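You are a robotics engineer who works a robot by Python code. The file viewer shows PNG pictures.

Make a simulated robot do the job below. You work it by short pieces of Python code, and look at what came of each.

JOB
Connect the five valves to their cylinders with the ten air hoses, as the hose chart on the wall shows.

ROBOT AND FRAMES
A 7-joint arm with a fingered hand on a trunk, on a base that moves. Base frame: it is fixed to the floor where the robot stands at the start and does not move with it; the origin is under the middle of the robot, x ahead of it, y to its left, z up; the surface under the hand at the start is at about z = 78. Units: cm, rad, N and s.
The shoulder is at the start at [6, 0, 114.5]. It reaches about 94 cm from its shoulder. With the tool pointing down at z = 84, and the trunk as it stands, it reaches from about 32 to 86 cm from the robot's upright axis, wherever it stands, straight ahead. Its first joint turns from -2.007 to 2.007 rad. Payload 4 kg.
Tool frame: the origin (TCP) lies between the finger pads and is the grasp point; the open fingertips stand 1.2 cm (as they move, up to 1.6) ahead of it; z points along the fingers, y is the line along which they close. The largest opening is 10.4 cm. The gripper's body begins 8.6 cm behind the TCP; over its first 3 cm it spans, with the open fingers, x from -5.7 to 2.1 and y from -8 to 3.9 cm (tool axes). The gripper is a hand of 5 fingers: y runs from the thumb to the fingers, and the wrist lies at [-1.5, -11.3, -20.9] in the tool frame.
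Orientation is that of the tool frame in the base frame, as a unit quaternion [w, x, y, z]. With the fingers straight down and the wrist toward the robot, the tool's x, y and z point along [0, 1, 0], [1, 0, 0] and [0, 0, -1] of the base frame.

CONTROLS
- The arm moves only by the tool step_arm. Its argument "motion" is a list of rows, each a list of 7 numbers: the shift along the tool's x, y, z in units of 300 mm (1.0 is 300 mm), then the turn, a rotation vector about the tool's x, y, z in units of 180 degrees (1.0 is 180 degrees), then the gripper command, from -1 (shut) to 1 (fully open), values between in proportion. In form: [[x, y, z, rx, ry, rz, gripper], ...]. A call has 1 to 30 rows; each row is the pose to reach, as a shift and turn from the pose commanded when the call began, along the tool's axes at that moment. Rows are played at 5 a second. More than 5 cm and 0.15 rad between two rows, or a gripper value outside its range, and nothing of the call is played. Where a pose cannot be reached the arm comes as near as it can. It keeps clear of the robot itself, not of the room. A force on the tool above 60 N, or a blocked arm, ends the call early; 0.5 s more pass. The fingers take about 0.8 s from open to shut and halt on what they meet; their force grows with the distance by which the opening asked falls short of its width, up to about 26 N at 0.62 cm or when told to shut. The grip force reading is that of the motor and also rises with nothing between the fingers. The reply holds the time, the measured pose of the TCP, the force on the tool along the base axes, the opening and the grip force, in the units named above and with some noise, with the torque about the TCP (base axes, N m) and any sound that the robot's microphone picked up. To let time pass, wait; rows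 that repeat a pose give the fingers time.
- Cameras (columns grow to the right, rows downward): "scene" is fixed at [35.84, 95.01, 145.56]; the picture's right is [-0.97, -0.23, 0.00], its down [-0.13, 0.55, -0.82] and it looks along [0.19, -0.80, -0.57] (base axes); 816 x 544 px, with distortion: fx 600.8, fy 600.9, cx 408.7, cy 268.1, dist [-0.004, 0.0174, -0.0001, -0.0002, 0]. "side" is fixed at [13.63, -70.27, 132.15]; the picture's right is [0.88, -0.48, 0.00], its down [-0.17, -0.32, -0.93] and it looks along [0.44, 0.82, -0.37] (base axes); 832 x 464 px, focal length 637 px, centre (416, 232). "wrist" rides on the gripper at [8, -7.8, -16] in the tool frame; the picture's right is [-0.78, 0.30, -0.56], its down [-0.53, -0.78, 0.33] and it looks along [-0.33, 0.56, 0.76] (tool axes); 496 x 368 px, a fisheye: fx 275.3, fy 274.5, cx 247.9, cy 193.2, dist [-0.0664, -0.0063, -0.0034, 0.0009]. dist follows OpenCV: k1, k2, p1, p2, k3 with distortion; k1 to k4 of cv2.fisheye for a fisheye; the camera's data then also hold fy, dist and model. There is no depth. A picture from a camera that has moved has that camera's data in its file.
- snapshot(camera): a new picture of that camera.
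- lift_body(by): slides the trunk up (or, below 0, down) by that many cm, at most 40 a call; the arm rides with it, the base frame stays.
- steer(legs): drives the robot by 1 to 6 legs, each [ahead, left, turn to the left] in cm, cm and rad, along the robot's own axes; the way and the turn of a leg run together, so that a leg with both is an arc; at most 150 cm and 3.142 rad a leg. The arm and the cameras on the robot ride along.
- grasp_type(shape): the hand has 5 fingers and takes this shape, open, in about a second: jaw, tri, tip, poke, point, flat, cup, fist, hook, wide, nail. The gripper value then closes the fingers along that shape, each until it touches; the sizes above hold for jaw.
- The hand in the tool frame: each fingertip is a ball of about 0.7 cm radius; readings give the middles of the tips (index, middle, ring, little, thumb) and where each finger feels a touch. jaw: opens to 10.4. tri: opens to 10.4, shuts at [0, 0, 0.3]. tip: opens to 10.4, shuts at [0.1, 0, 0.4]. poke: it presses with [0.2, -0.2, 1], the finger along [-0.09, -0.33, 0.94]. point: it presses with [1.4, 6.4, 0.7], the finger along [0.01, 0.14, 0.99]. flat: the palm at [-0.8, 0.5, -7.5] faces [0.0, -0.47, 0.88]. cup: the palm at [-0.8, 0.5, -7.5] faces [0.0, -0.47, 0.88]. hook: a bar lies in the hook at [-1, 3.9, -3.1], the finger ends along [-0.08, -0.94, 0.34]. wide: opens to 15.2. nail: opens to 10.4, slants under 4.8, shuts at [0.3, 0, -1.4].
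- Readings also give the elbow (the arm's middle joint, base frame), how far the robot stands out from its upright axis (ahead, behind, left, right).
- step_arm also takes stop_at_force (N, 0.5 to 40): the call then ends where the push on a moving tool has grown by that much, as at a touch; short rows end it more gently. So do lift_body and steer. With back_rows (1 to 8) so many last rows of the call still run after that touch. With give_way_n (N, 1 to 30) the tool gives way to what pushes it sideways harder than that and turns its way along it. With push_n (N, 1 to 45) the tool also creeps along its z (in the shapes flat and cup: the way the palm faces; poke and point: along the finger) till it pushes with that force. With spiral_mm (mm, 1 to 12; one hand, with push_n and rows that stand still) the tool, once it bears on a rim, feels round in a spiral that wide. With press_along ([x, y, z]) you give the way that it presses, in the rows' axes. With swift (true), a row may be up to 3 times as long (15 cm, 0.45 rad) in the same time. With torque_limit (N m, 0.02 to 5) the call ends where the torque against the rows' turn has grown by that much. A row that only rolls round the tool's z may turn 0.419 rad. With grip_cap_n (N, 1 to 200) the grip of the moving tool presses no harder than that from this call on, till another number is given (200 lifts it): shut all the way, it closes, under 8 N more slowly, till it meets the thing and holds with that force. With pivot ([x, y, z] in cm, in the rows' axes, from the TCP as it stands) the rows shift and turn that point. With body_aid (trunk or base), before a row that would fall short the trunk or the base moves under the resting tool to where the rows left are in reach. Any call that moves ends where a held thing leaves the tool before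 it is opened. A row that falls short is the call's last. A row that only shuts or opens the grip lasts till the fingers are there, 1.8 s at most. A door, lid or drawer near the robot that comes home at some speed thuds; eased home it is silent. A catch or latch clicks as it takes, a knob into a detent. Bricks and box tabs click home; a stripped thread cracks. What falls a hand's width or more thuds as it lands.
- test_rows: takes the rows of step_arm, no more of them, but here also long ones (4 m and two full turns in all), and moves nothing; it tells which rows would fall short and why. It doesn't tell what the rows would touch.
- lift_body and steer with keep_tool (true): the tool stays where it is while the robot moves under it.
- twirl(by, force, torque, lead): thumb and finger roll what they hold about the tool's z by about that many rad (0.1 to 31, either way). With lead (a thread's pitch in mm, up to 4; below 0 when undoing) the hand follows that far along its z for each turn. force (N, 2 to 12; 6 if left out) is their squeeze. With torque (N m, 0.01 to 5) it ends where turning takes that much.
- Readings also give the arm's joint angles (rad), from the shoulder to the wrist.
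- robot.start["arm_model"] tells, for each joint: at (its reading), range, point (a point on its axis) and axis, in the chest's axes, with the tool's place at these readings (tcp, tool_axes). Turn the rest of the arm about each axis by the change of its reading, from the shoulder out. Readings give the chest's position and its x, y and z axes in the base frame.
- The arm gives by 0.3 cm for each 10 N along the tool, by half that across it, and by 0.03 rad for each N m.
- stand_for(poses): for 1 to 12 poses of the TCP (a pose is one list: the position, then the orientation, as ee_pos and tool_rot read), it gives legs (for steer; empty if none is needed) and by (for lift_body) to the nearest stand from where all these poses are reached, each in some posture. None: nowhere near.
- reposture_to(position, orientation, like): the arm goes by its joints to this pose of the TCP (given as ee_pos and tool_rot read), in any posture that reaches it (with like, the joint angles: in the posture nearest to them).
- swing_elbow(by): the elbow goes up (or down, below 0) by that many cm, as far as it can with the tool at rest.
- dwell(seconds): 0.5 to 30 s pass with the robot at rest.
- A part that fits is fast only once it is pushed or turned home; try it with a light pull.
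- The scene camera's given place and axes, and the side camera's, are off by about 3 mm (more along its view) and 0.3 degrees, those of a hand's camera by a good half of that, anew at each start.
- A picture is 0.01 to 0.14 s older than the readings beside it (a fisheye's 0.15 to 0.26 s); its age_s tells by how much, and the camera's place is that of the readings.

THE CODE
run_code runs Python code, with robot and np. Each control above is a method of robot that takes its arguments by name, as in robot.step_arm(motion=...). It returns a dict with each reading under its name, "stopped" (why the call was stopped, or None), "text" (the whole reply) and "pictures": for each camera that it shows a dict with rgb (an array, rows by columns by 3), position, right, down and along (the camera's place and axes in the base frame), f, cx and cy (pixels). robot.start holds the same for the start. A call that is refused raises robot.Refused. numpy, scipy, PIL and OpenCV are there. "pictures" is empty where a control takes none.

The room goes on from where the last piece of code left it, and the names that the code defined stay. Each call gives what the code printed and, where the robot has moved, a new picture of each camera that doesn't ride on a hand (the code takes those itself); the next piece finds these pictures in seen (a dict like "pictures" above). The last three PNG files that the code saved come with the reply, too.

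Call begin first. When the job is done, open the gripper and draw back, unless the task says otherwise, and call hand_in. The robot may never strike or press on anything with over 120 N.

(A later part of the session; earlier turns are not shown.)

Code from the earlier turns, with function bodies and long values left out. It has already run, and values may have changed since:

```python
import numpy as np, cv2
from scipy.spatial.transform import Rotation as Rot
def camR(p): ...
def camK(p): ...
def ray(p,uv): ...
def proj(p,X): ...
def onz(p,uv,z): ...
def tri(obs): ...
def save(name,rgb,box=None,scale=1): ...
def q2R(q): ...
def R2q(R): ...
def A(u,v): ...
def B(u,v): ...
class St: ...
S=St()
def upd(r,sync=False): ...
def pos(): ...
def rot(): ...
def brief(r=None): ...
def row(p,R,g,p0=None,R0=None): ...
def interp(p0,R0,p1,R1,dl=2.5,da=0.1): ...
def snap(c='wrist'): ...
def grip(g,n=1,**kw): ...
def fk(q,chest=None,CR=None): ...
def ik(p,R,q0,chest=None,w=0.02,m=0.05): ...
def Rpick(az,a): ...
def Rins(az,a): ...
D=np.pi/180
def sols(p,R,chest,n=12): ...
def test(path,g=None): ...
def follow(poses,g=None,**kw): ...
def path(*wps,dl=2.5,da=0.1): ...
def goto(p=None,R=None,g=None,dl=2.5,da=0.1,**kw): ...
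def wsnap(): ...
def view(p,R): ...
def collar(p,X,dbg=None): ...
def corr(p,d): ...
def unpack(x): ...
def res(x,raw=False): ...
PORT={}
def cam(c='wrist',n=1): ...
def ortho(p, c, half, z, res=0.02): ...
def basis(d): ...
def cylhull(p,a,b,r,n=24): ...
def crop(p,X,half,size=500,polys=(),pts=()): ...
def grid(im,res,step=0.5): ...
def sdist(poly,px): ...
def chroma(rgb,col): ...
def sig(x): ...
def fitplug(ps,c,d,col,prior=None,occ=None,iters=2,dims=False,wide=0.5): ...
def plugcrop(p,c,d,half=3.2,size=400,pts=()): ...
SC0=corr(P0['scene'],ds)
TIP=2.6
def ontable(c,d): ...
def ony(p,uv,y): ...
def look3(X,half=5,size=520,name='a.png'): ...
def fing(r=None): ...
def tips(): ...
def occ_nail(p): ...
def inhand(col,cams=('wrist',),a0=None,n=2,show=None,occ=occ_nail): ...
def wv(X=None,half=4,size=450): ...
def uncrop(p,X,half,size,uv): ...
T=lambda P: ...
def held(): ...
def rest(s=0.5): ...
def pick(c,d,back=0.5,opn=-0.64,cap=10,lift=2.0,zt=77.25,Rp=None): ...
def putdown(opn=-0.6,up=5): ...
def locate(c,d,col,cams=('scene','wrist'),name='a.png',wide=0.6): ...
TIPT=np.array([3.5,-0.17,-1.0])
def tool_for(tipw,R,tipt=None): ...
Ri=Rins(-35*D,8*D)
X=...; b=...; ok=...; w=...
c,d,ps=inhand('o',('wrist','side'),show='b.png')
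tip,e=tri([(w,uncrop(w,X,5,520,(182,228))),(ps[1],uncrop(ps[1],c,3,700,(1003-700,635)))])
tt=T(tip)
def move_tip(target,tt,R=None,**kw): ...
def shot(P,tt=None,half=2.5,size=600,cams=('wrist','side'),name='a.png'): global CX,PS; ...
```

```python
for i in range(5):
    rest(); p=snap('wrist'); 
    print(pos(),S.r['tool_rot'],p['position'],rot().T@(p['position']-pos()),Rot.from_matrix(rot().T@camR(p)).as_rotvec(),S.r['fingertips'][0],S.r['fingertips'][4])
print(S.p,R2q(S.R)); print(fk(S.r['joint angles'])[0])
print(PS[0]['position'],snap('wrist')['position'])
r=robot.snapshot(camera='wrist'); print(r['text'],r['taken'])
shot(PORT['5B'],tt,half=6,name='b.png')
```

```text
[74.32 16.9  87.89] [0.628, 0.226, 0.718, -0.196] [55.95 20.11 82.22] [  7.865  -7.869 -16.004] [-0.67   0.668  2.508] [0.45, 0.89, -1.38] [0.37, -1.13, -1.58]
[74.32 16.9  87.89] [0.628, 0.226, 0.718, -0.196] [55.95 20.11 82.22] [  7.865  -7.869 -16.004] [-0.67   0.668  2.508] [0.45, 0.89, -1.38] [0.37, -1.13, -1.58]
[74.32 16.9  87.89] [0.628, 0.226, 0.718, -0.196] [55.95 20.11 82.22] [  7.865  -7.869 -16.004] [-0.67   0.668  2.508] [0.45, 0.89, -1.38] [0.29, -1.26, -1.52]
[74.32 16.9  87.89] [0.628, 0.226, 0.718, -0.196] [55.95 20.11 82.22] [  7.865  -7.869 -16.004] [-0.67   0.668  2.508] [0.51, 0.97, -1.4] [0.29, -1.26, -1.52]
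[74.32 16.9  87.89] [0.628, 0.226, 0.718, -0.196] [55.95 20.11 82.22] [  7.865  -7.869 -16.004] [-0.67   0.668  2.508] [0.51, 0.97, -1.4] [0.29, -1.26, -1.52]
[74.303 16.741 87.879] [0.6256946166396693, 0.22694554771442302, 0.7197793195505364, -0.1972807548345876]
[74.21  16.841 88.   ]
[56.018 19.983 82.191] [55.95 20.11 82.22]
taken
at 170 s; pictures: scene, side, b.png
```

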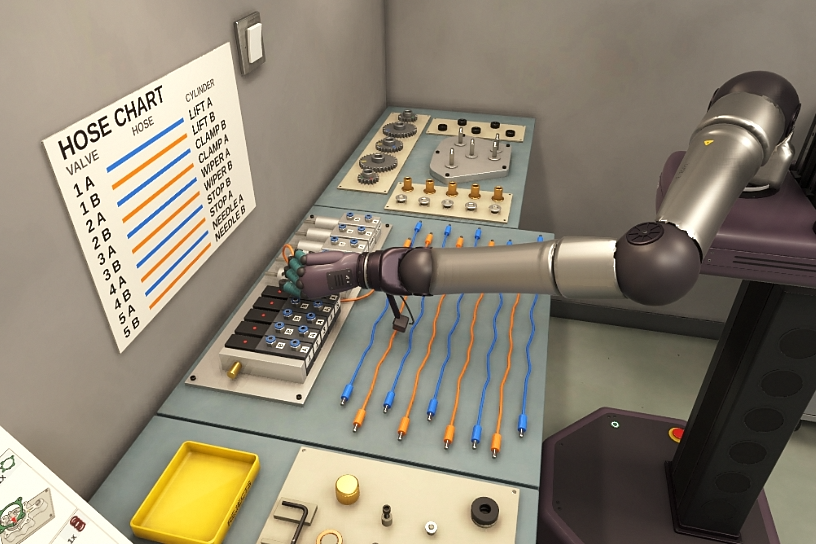

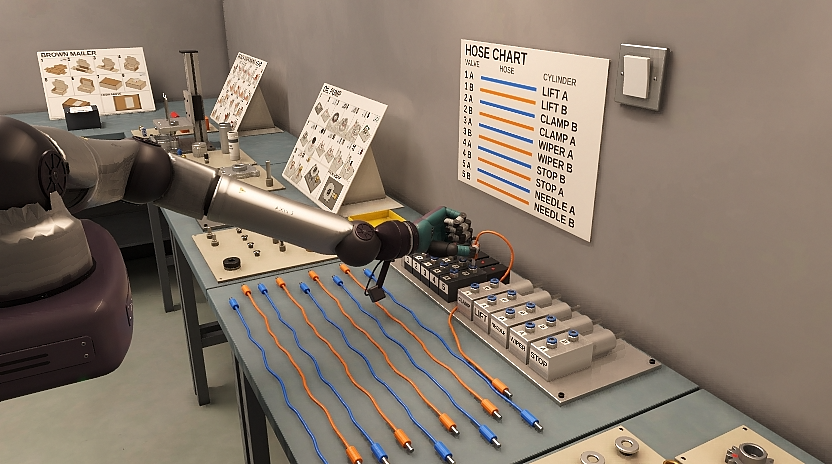

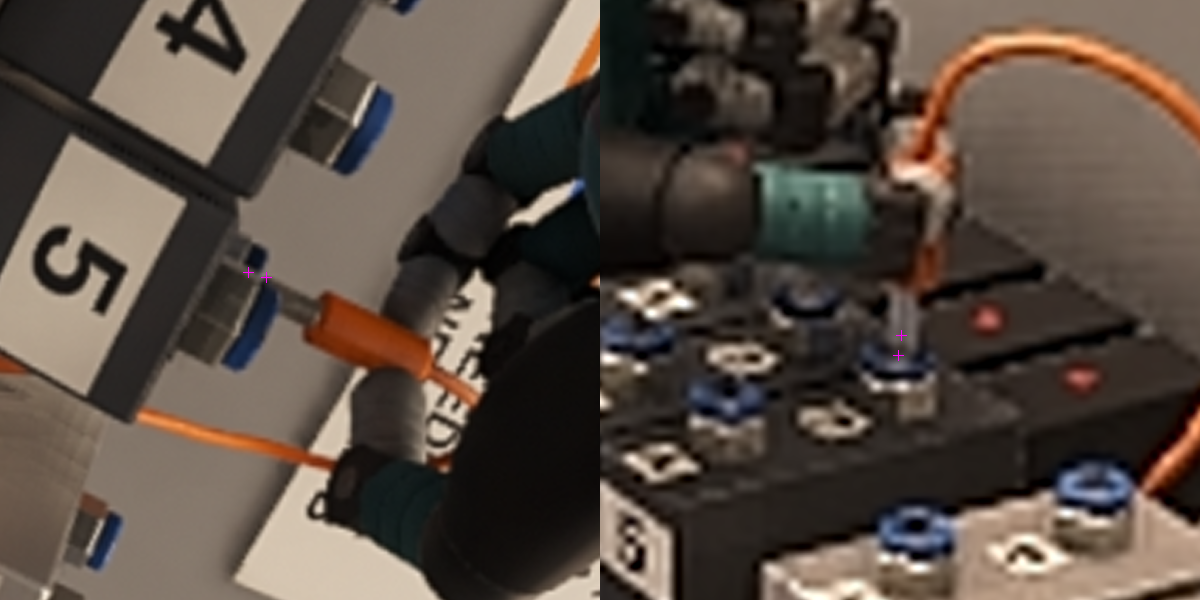

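```python
def mf(): return S.r.get('mean force')
p0=S.p.copy()
for i in range(5):
    goto(S.p+[0,0,-0.2],dl=0.2); rest(); print(round(S.p[2]-p0[2],2),brief(),mf(),fing(),S.r.get('sound'))
    if mf()[2]>3: break
shot(PORT['5B'],tt,half=3.5)
```

```text
-0.2 t171.8 p[74.16, 16.89, 87.84] F[-0.4, -0.7, 0.5] M[-0.01, -0.01, -0.03] w0.62 gf9.9  [-0.06, -0.07, -0.23] tips [0.51, 0.97, -1.4] [0.39, -1.19, -1.57] touch [[0.44, 0.45, -1.42], None, None, None, [0.34, -0.75, -1.45]] None
-0.4 t172.9 p[74.22, 16.86, 87.64] F[0.6, -0.5, 0.7] M[0.0, 0.0, 0.05] w0.62 gf9.6  [-0.08, -0.19, 0.8] tips [0.51, 0.97, -1.4] [0.39, -1.19, -1.57] touch [[0.44, 0.49, -1.36], None, None, None, [0.36, -0.69, -1.53]] None
-0.6 t174.2 p[74.31, 16.83, 87.43] F[0.9, -0.2, 1.8] M[0.01, 0.04, 0.0] w0.62 gf10.0  [0.4, 0.12, 2.39] tips [0.51, 0.97, -1.4] [0.39, -1.19, -1.57] touch [[0.46, 0.45, -1.37], None, None, None, [0.41, -0.68, -1.52]] None
-0.8 t175.3 p[74.42, 16.76, 87.35] F[0.2, 0.0, 4.6] M[0.06, 0.06, -0.01] w0.63 gf9.8  [0.18, 0.54, 4.22] tips [0.41, 0.93, -1.44] [0.28, -1.2, -1.42] touch [[0.35, 0.45, -1.42], None, None, None, [0.41, -0.66, -1.51]] None
at 175 s; pictures: scene, side, a.png
```

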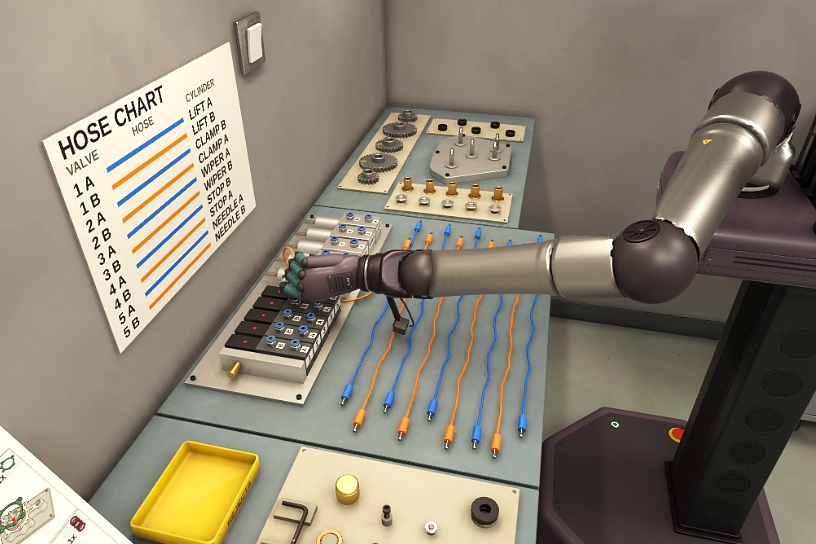

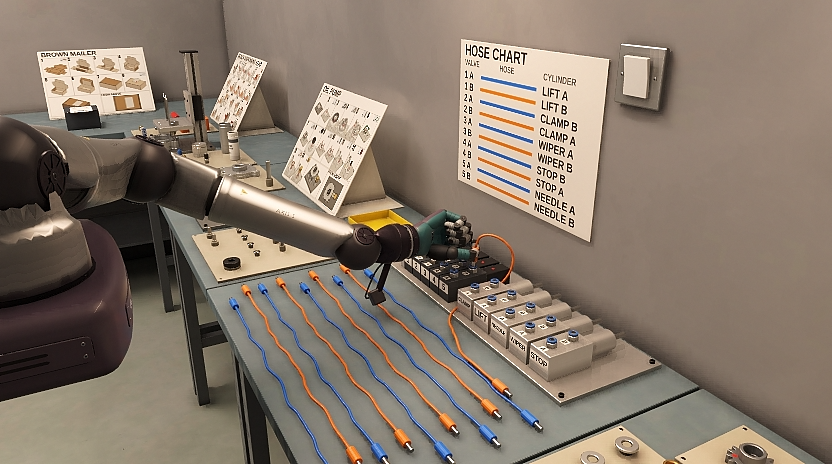

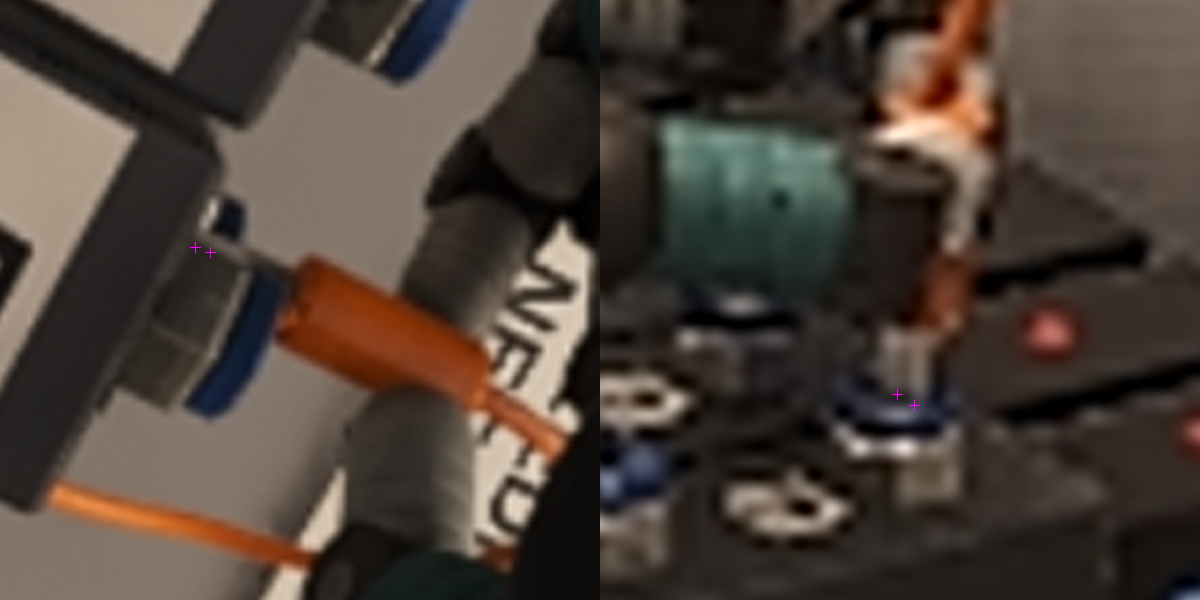

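```python
PIN=np.array([0.35,-0.15,-1.2])
pw=pos()+rot()@PIN; print(pw,S.p+S.R@PIN,PORT['5B'])
off=PORT['5B']-(pw+S.p+S.R@PIN)/2; off[2]=0; print(off)
for i in range(3):
    goto(S.p+off/3,dl=0.2); rest(); print(brief(),mf(),fing(),S.r.get('sound'))
shot(PORT['5B'],tt,half=3.5)
```

```text
[73.32  17.343 87.163] [73.203 17.328 86.899] [72.68 17.52 84.03]
[-0.582  0.185  0.   ]
t176.4 p[74.05, 16.88, 87.32] F[0.9, 1.0, 4.2] M[0.04, 0.06, 0.01] w0.63 gf9.5  [0.73, 0.38, 4.91] tips [0.41, 0.93, -1.44] [0.28, -1.2, -1.42] touch [[0.42, 0.53, -1.37], None, None, None, [0.38, -0.68, -1.52]] None
t177.7 p[73.82, 16.91, 87.14] F[0.0, 0.6, 1.0] M[0.02, -0.01, 0.03] w0.63 gf9.7  [1.12, 0.09, 1.66] tips [0.41, 0.93, -1.44] [0.36, -1.2, -1.49] touch [[0.44, 0.45, -1.4], None, None, None, [0.35, -0.7, -1.5]] None
t178.8 p[73.85, 16.92, 87.15] F[0.2, -0.1, -0.2] M[-0.03, 0.02, -0.03] w0.63 gf9.9  [0.32, -1.02, 0.97] tips [0.41, 0.93, -1.44] [0.36, -1.2, -1.49] touch [[0.36, 0.36, -1.46], None, None, None, [0.35, -0.65, -1.47]] None
at 179 s; pictures: scene, side, a.png
```

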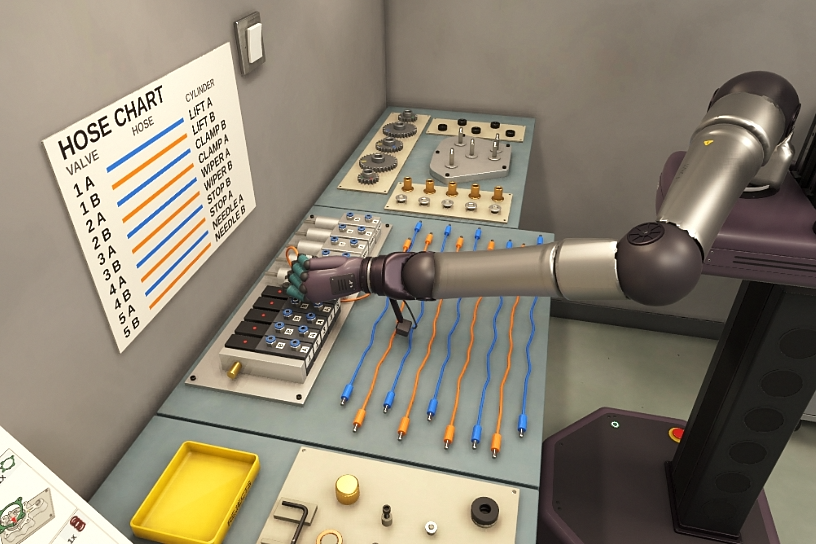

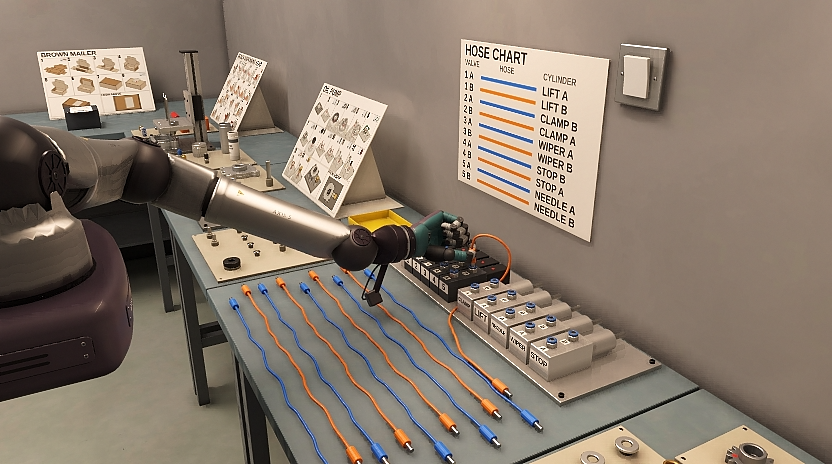

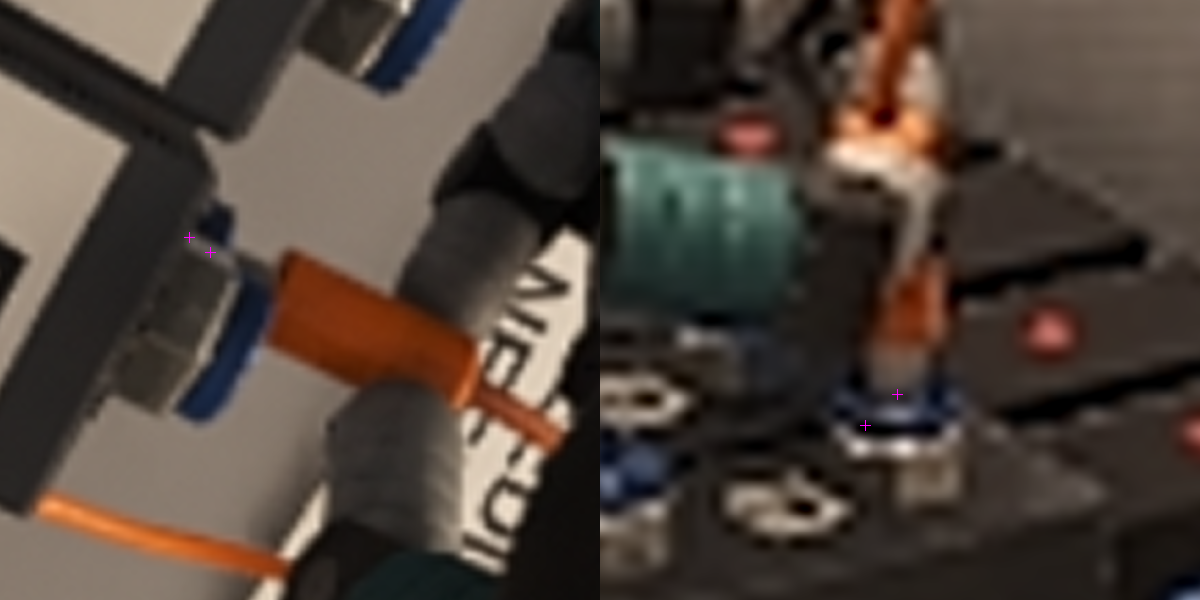

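```python
def about(R,pt=PIN):
    return S.p+S.R@pt-R@pt,R
goto(*about(Rins(-35*D,11*D)),da=0.03); rest(); print(brief(),mf())
p0=S.p.copy()
for i in range(9):
    goto(S.p+[0,0,-0.2],dl=0.2); t1=S.r['text']; rest(); print(round(S.p[2]-p0[2],2),brief(),mf(),fing(),[l for l in (t1+S.r['text']).split('\n') if 'sound' in l or 'heard' in l or 'click' in l])
    if mf()[2]>9 or not held(): break
shot(PORT['5B'],None,half=3.5)
print(S.r['text'])
```

```text
t180.1 p[73.73, 16.9, 87.05] F[0.4, -1.1, 0.6] M[-0.03, 0.03, -0.03] w0.63 gf9.9  [1.13, -0.96, 0.83]
-0.2 t181.2 p[73.64, 17.11, 87.0] F[0.6, -0.6, 1.1] M[0.0, 0.0, -0.02] w0.59 gf10.2  [0.72, -0.45, 1.53] tips [0.25, 0.89, -1.17] [0.28, -1.24, -1.51] touch [[0.28, 0.57, -1.41], None, None, None, [0.29, -0.66, -1.56]] []
-0.4 t182.2 p[73.66, 16.94, 86.93] F[1.6, -0.4, 5.9] M[0.01, 0.04, -0.01] w0.56 gf9.5  [0.82, -0.24, 5.55] tips [0.25, 0.89, -1.17] [0.28, -1.24, -1.51] touch [[0.3, 0.44, -1.25], None, None, None, [0.31, -0.7, -1.51]] []
-0.6 t183.5 p[73.73, 17.08, 86.76] F[2.2, 0.2, 7.8] M[0.04, 0.09, -0.02] w0.58 gf10.1  [1.66, -0.2, 7.81] tips [0.37, 0.92, -1.27] [0.22, -1.27, -1.5] touch [[0.45, 0.51, -1.39], None, None, None, [0.23, -0.75, -1.5]] []
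-0.8 t184.6 p[73.7, 16.95, 86.87] F[2.1, 0.0, 9.7] M[0.08, 0.1, 0.03] w0.58 gf9.6  [1.38, 0.0, 8.43] tips [0.37, 0.92, -1.27] [0.22, -1.27, -1.5] touch [[0.49, 0.49, -1.41], None, None, None, [0.14, -0.71, -1.5]] []
-1.0 t185.8 p[73.59, 17.01, 86.46] F[1.0, 0.0, 9.4] M[0.11, 0.09, 0.02] w0.62 gf10.3  [0.86, 0.33, 9.66] tips [0.34, 0.83, -1.33] [0.24, -1.17, -1.52] touch [[0.32, 0.44, -1.41], None, None, None, [0.25, -0.72, -1.51]] []
t: 185.8
ee_pos: [73.59, 17.01, 86.46]
tool_rot: [0.608, 0.233, 0.735, -0.189]
wrist_force: [1.0, 0.0, 9.4]
mean force: [0.86, 0.33, 9.66]
moment: [0.11, 0.09, 0.02]
width: 0.62
gripper_force: 10.3
shape: nail
fingertips: [[0.34, 0.83, -1.33], [-0.84, -0.21, -5.8], [-2.48, -0.49, -6.48], [-3.76, -0.6, -7.05], [0.24, -1.17, -1.52]]
touch: [[0.32, 0.44, -1.41], -, -, -, [0.25, -0.72, -1.51]]
joint angles: [-1.108, 1.785, -1.138, 1.4, 0.738, -0.504, -0.59]
elbow: [21.08, 30.68, 107.55]
trunk travel left (down, up): [-72.8, 26.2]
robot x, y, heading: [0.25, -0.22, 0.002]
stands out: [74.8, 27.6, 37.2, 27.6]
chest position: [0.06, 0.22, 114.95]
chest axes: [[1.0, 0.0, -0.0007], [0.0, 1.0, -0.0018], [0.0007, 0.0018, 1.0]]
at 186 s; pictures: scene, side, a.png
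```

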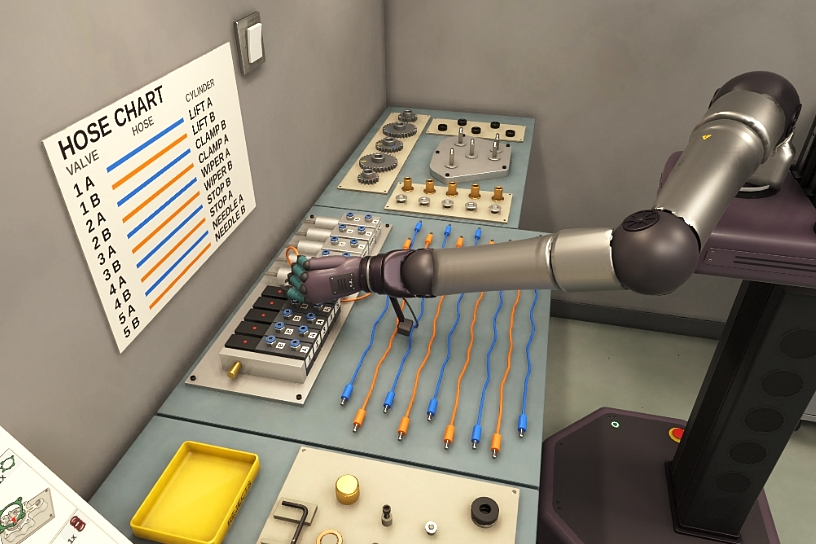

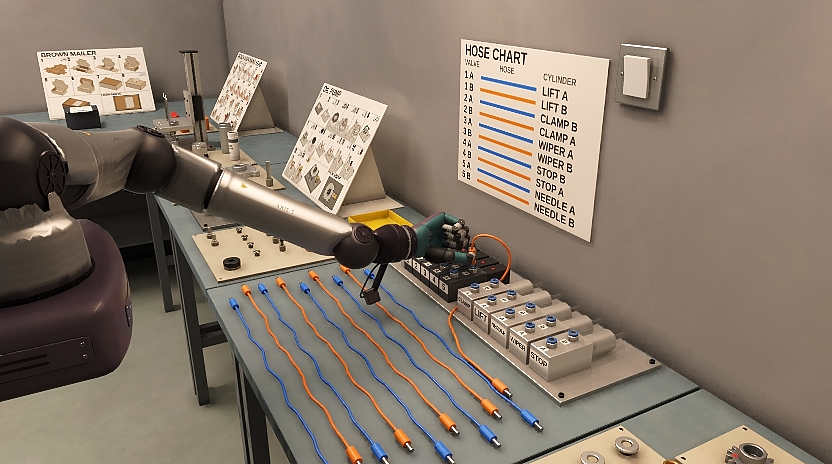

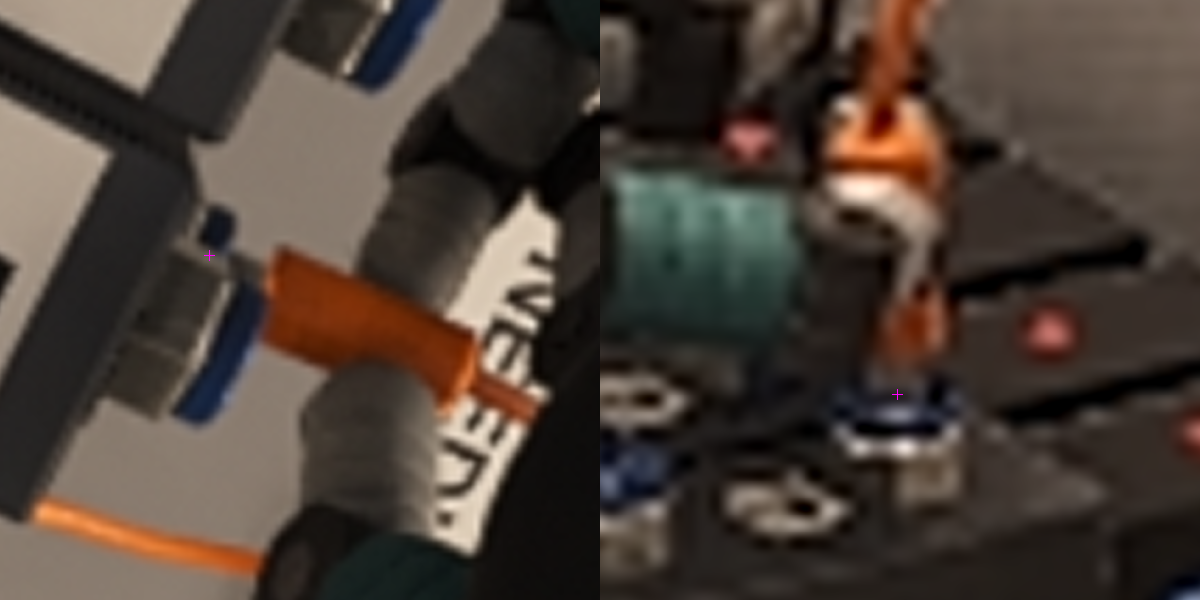

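```python
def snd(r=None):
    r=r or S.r; return [l for l in r['text'].split('\n') if any(k in l.lower() for k in('sound','heard','click','snap','thud','micro'))]
goto(S.p+[0.1,-0.12,0.2],dl=0.3); grip(-1,3,grip_cap_n=20); print(brief(),mf(),fing())
p0=S.p.copy()
for i in range(9):
    goto(S.p+[0,0,-0.2],dl=0.2); s1=snd(); rest(); print(round(S.p[2]-p0[2],2),brief(),mf(),fing(),s1+snd())
    if mf()[2]>19 or not held() or s1 or snd(): break
shot(PORT['5B'],None,half=3.5)
```

```text
t187.0 p[73.82, 16.92, 86.52] F[0.2, 1.0, 7.0] M[0.07, 0.07, 0.0] w0.62 gf19.8  [0.06, 0.16, 6.31] tips [0.34, 0.83, -1.33] [0.43, -1.09, -1.56] touch [[0.39, 0.55, -1.47], None, None, None, [0.41, -0.74, -1.51]]
-0.2 t188.5 p[73.76, 16.99, 86.51] F[0.3, -0.4, 9.5] M[0.09, 0.12, 0.05] w0.62 gf20.2  [1.03, -0.46, 10.18] tips [0.34, 0.83, -1.33] [0.29, -1.13, -1.77] touch [[0.32, 0.43, -1.38], None, None, None, [0.33, -0.66, -1.54]] []
-0.4 t189.7 p[73.87, 16.92, 86.48] F[1.2, -0.6, 13.0] M[0.11, 0.14, 0.05] w0.62 gf19.2  [1.27, -0.38, 13.07] tips [0.34, 0.83, -1.33] [0.29, -1.13, -1.77] touch [[0.39, 0.51, -1.39], None, None, None, [0.33, -0.6, -1.57]] []
-0.6 t190.7 p[73.81, 16.93, 86.14] F[1.1, 0.0, 9.0] M[0.08, 0.09, 0.01] w0.54 gf19.9  [1.26, -0.69, 10.54] tips [0.34, 0.83, -1.33] [0.37, -1.1, -1.51] touch [[0.39, 0.54, -1.39], None, None, None, [0.41, -0.64, -1.57]] ['heard: snap']
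at 191 s; pictures: scene, side, a.png
```

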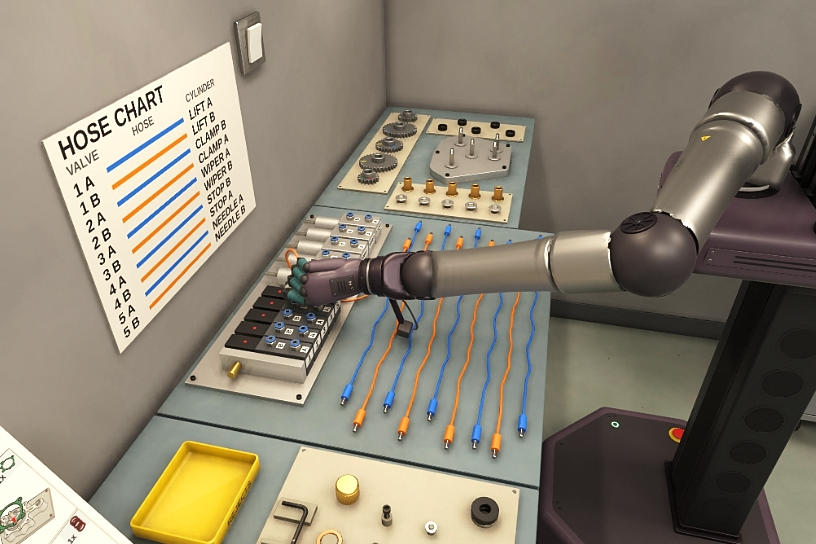

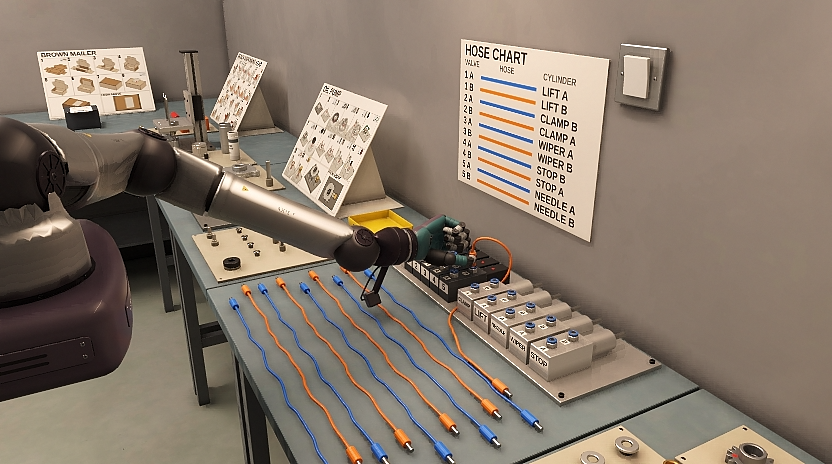

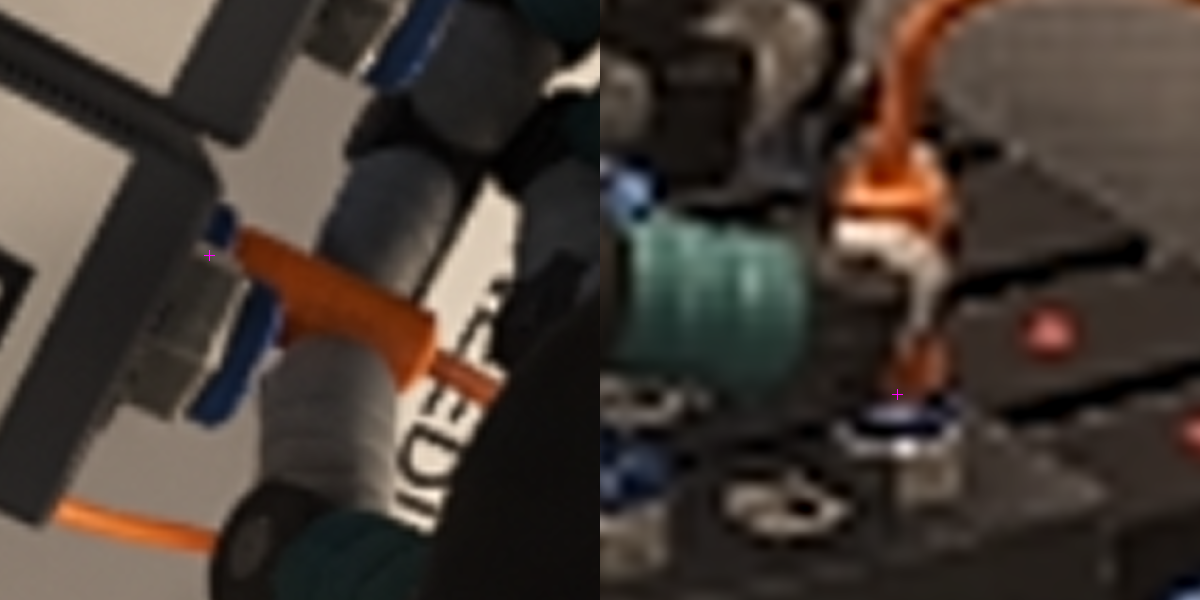

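```python
goto(S.p+[0,0,-0.2],dl=0.2); rest(); print(brief(),mf(),snd())
for i in range(10):
    goto(S.p+[0,0,0.25 if mf()[2]>3 else 0.15],dl=0.3); s1=snd(); rest(); print(brief(),mf(),s1+snd())
    if mf()[2]<-4: break
goto(S.p+[0,0,-0.2],dl=0.3); rest(); print(brief(),mf())
grip(-0.62,3); print(brief(),fing())
h=np.array([np.cos(-35*D),np.sin(-35*D),0])
goto(S.p-3*h+[0,0,0.7],dl=0.7); goto(S.p-4*h+[0,0,3],dl=1); rest(); print(brief(),fing())
shot(PORT['5B'],None,half=3.5,cams=('wrist','side','scene'),size=500)
```

```text
t191.9 p[73.85, 17.05, 85.88] F[-0.4, -2.8, 11.0] M[0.09, 0.15, 0.03] w0.53 gf20.0  [0.37, -1.8, 11.79] []
t193.0 p[73.82, 16.86, 85.94] F[0.7, -1.5, 7.1] M[0.04, 0.11, -0.01] w0.51 gf20.1  [0.78, -0.52, 7.39] []
t194.0 p[73.85, 16.84, 85.97] F[-0.3, -0.1, 4.2] M[0.04, 0.1, -0.01] w0.51 gf20.2  [-0.13, -0.53, 5.13] []
t195.0 p[73.88, 16.73, 86.18] F[-0.4, -0.9, -4.5] M[-0.08, -0.01, 0.02] w0.54 gf19.6  [-0.09, -0.35, -4.23] []
t196.0 p[73.77, 16.77, 86.13] F[1.5, -1.0, -0.3] M[0.0, -0.02, 0.0] w0.51 gf20.0  [1.0, -1.32, -0.52]
t197.6 p[73.77, 16.79, 86.09] F[-0.2, 0.5, 0.2] M[0.0, -0.01, -0.01] w1.99 gf0.1  tips [0.22, 1.62, -1.4] [0.2, -1.77, -1.47] touch None
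t201.0 p[68.06, 20.88, 89.88] F[0.0, 0.4, 0.5] M[0.0, 0.02, 0.01] w1.99 gf0.0  tips [0.22, 1.62, -1.4] [0.2, -1.77, -1.47] touch None
at 201 s; pictures: scene, side, a.png
```

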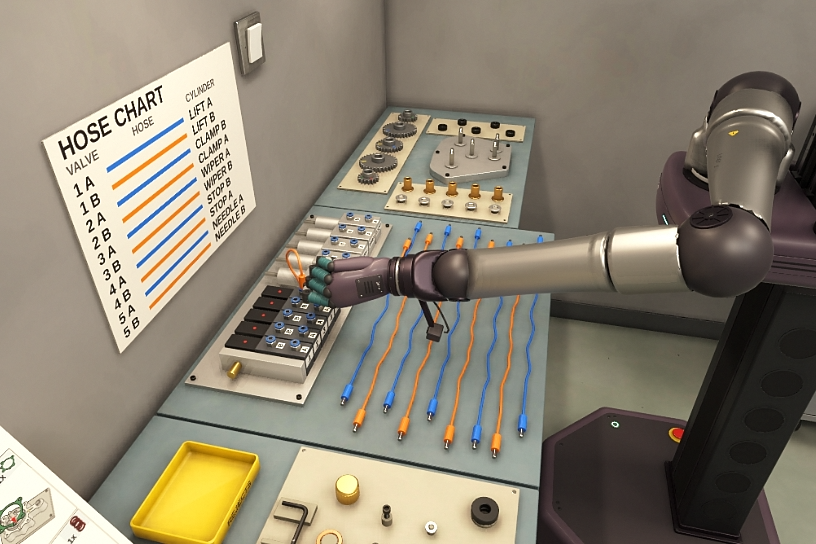

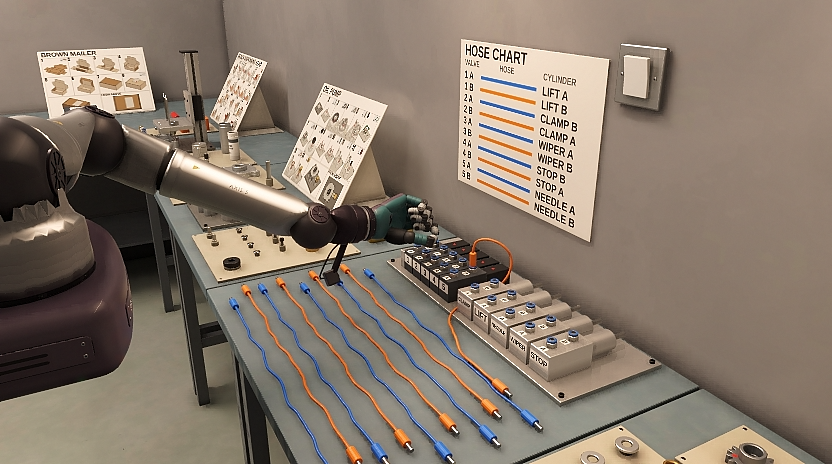

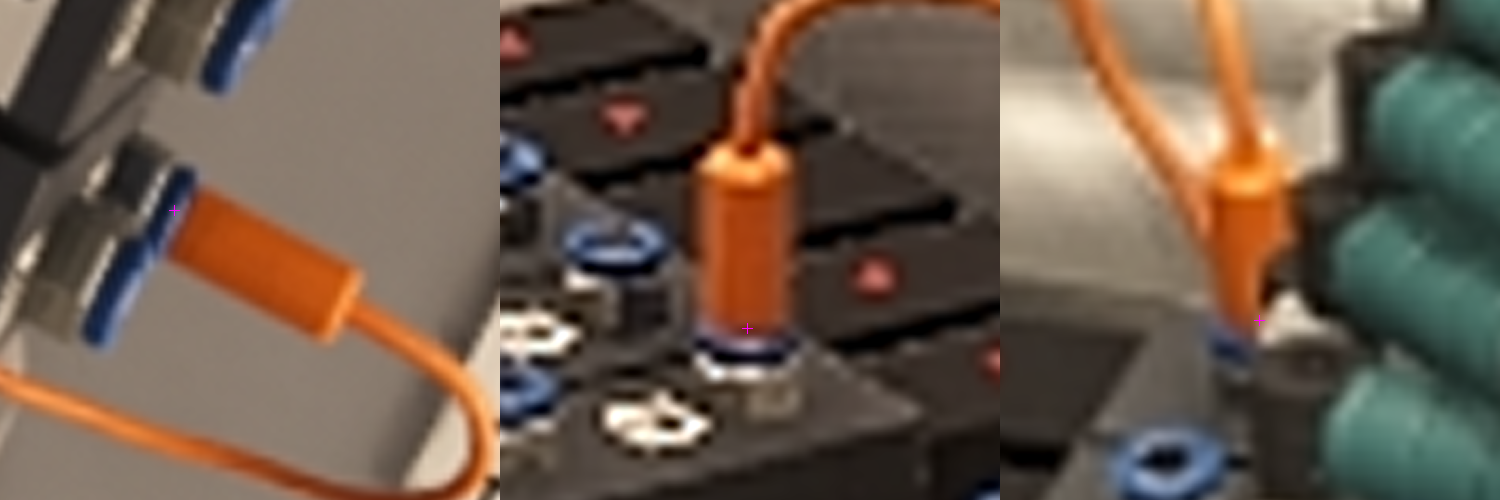

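```python
pth=[(S.p+[-4,0,8],S.R),(np.array([60,-3,97.]),Rpick(120*D,0)),(np.array([61,-16,90.]),Rpick(90*D,0))]
print(test(pth)['text'])
follow(path(*pth)); rest(); print(brief(),S.r['joint angles'],S.r['elbow'])
def topview(p,x0=30,x1=88,y0=-30,y1=50,z=78.3,res=0.06,step=5):
    im=ortho(p,((x0+x1)/2,(y0+y1)/2),((x1-x0)/2,(y1-y0)/2),z,res).copy()
    for x in range(int(np.ceil(x0/step))*step,int(x1)+1,step):
        v=int((x1-x)/res); im[min(v,im.shape[0]-1),::6]=255; cv2.putText(im,str(x),(2,v-2),0,0.45,(255,255,0),1,cv2.LINE_AA)
    for y in range(int(np.ceil(y0/step))*step,int(y1)+1,step):
        u=int((y1-y)/res); im[::6,min(u,im.shape[1]-1)]=255; cv2.putText(im,str(y),(u+2,im.shape[0]-4),0,0.45,(255,255,0),1,cv2.LINE_AA)
    return im
w=cam(n=2)
save('a.png',topview(w,48,76,-28,14,res=0.035))
save('b.png',topview(SC0,28,90,-36,56,res=0.07))
```

```text
every row is in reach
fingertips at the last pose, as now bent (base frame): [[62.6, -15.7, 91.5], [60.5, -16.9, 94.8], [60.2, -18.5, 95.6], [60.1, -19.7, 96.3], [59.1, -15.8, 91.6]]
t207.6 p[60.62, -15.85, 89.91] F[-0.2, 0.0, 0.4] M[0.01, 0.03, 0.0] w1.99 gf0.1  [0.747, 0.883, 0.501, 1.684, -1.004, 0.087, 0.45] [25.91, -18.19, 137.0]
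at 208 s; pictures: scene, side, a.png, b.png
```

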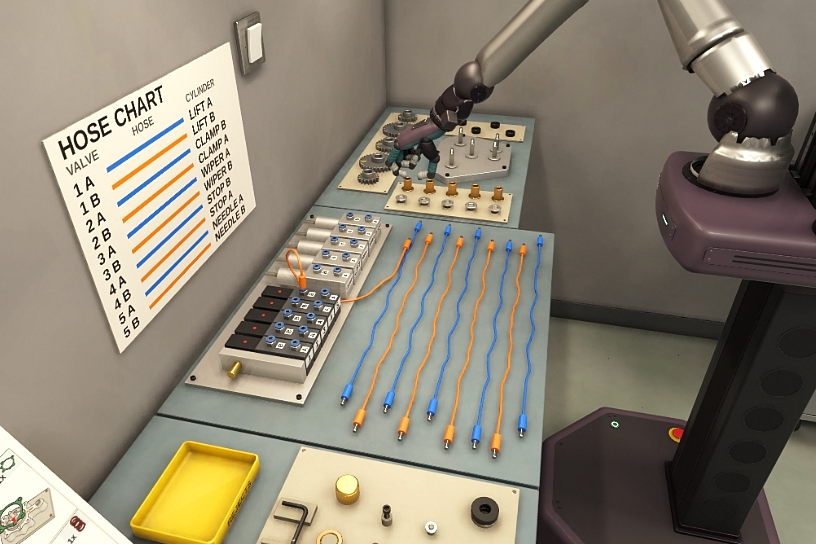

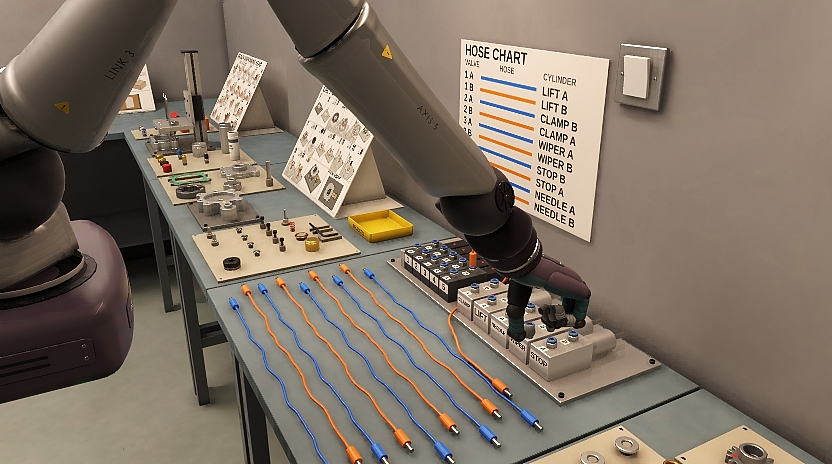

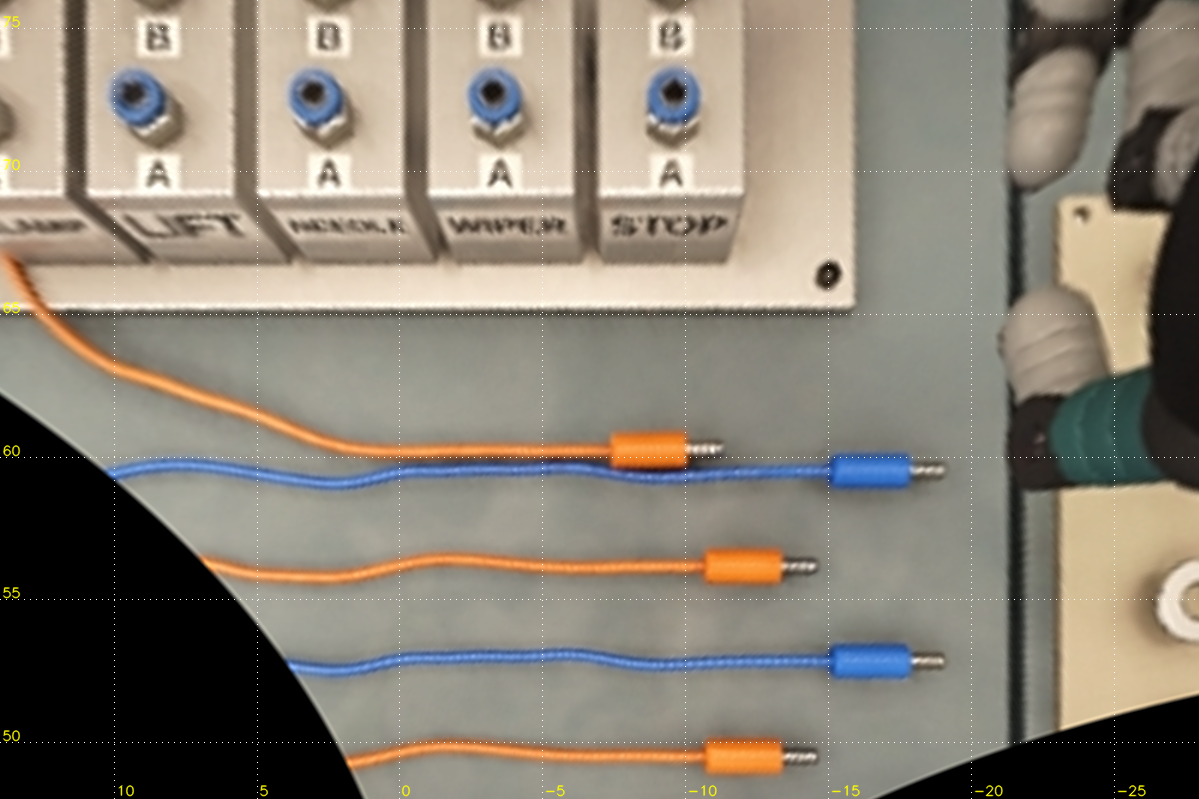

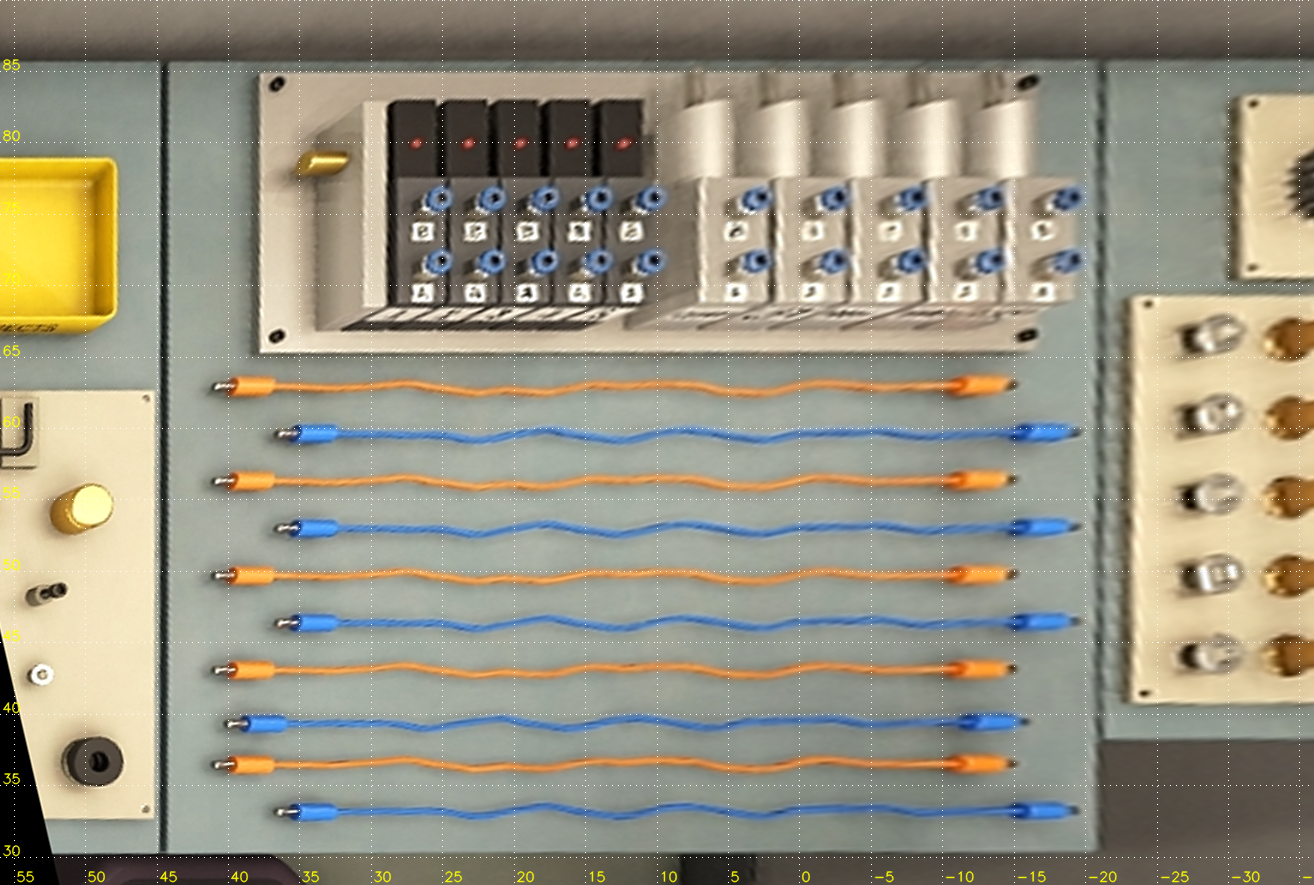

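```python
def sync(): rest(); upd(S.r,True)
sync(); upd(robot.grasp_type(shape='tip')); S.g=1
grip(-1,3,grip_cap_n=2); print(brief(),fing())
goto([58.2,-9.0,83],Rpick(90*D,0)); sync(); goto([58.2,-9.0,81],Rpick(90*D,0)); sync()
goto([58.2,-9.0,79.85],dl=0.3,stop_at_force=2); print(brief(),fing())
look3([59.5,-9,79],4,name='a.png')
goto([61.0,-9.0,S.p[2]],dl=0.3,stop_at_force=3); print(brief(),fing())
goto(S.p+[-0.7,0,0]); goto(S.p+[0,-3,9]); rest()
save('b.png',topview(cam(n=2),52,72,-22,10,res=0.035))
```

```text
t213.5 p[60.62, -15.86, 89.91] F[0.5, -0.3, 0.1] M[0.02, 0.03, 0.02] w0.02 gf1.9  tips [0.15, 0.31, 0.43] [0.04, -0.79, 0.4] touch None
t219.2 p[58.28, -8.82, 79.97] F[0.0, 0.0, -0.4] M[-0.04, -0.06, 0.02] w0.02 gf2.3  tips [0.12, 0.56, 0.4] [-0.08, -0.67, 0.41] touch None
t222.6 p[61.09, -9.04, 80.06] F[-0.9, 0.2, 0.0] M[-0.02, -0.01, -0.02] w0.02 gf1.8  tips [0.19, 0.52, 0.33] [-0.08, -0.67, 0.41] touch None
at 226 s; pictures: scene, side, a.png, b.png
```

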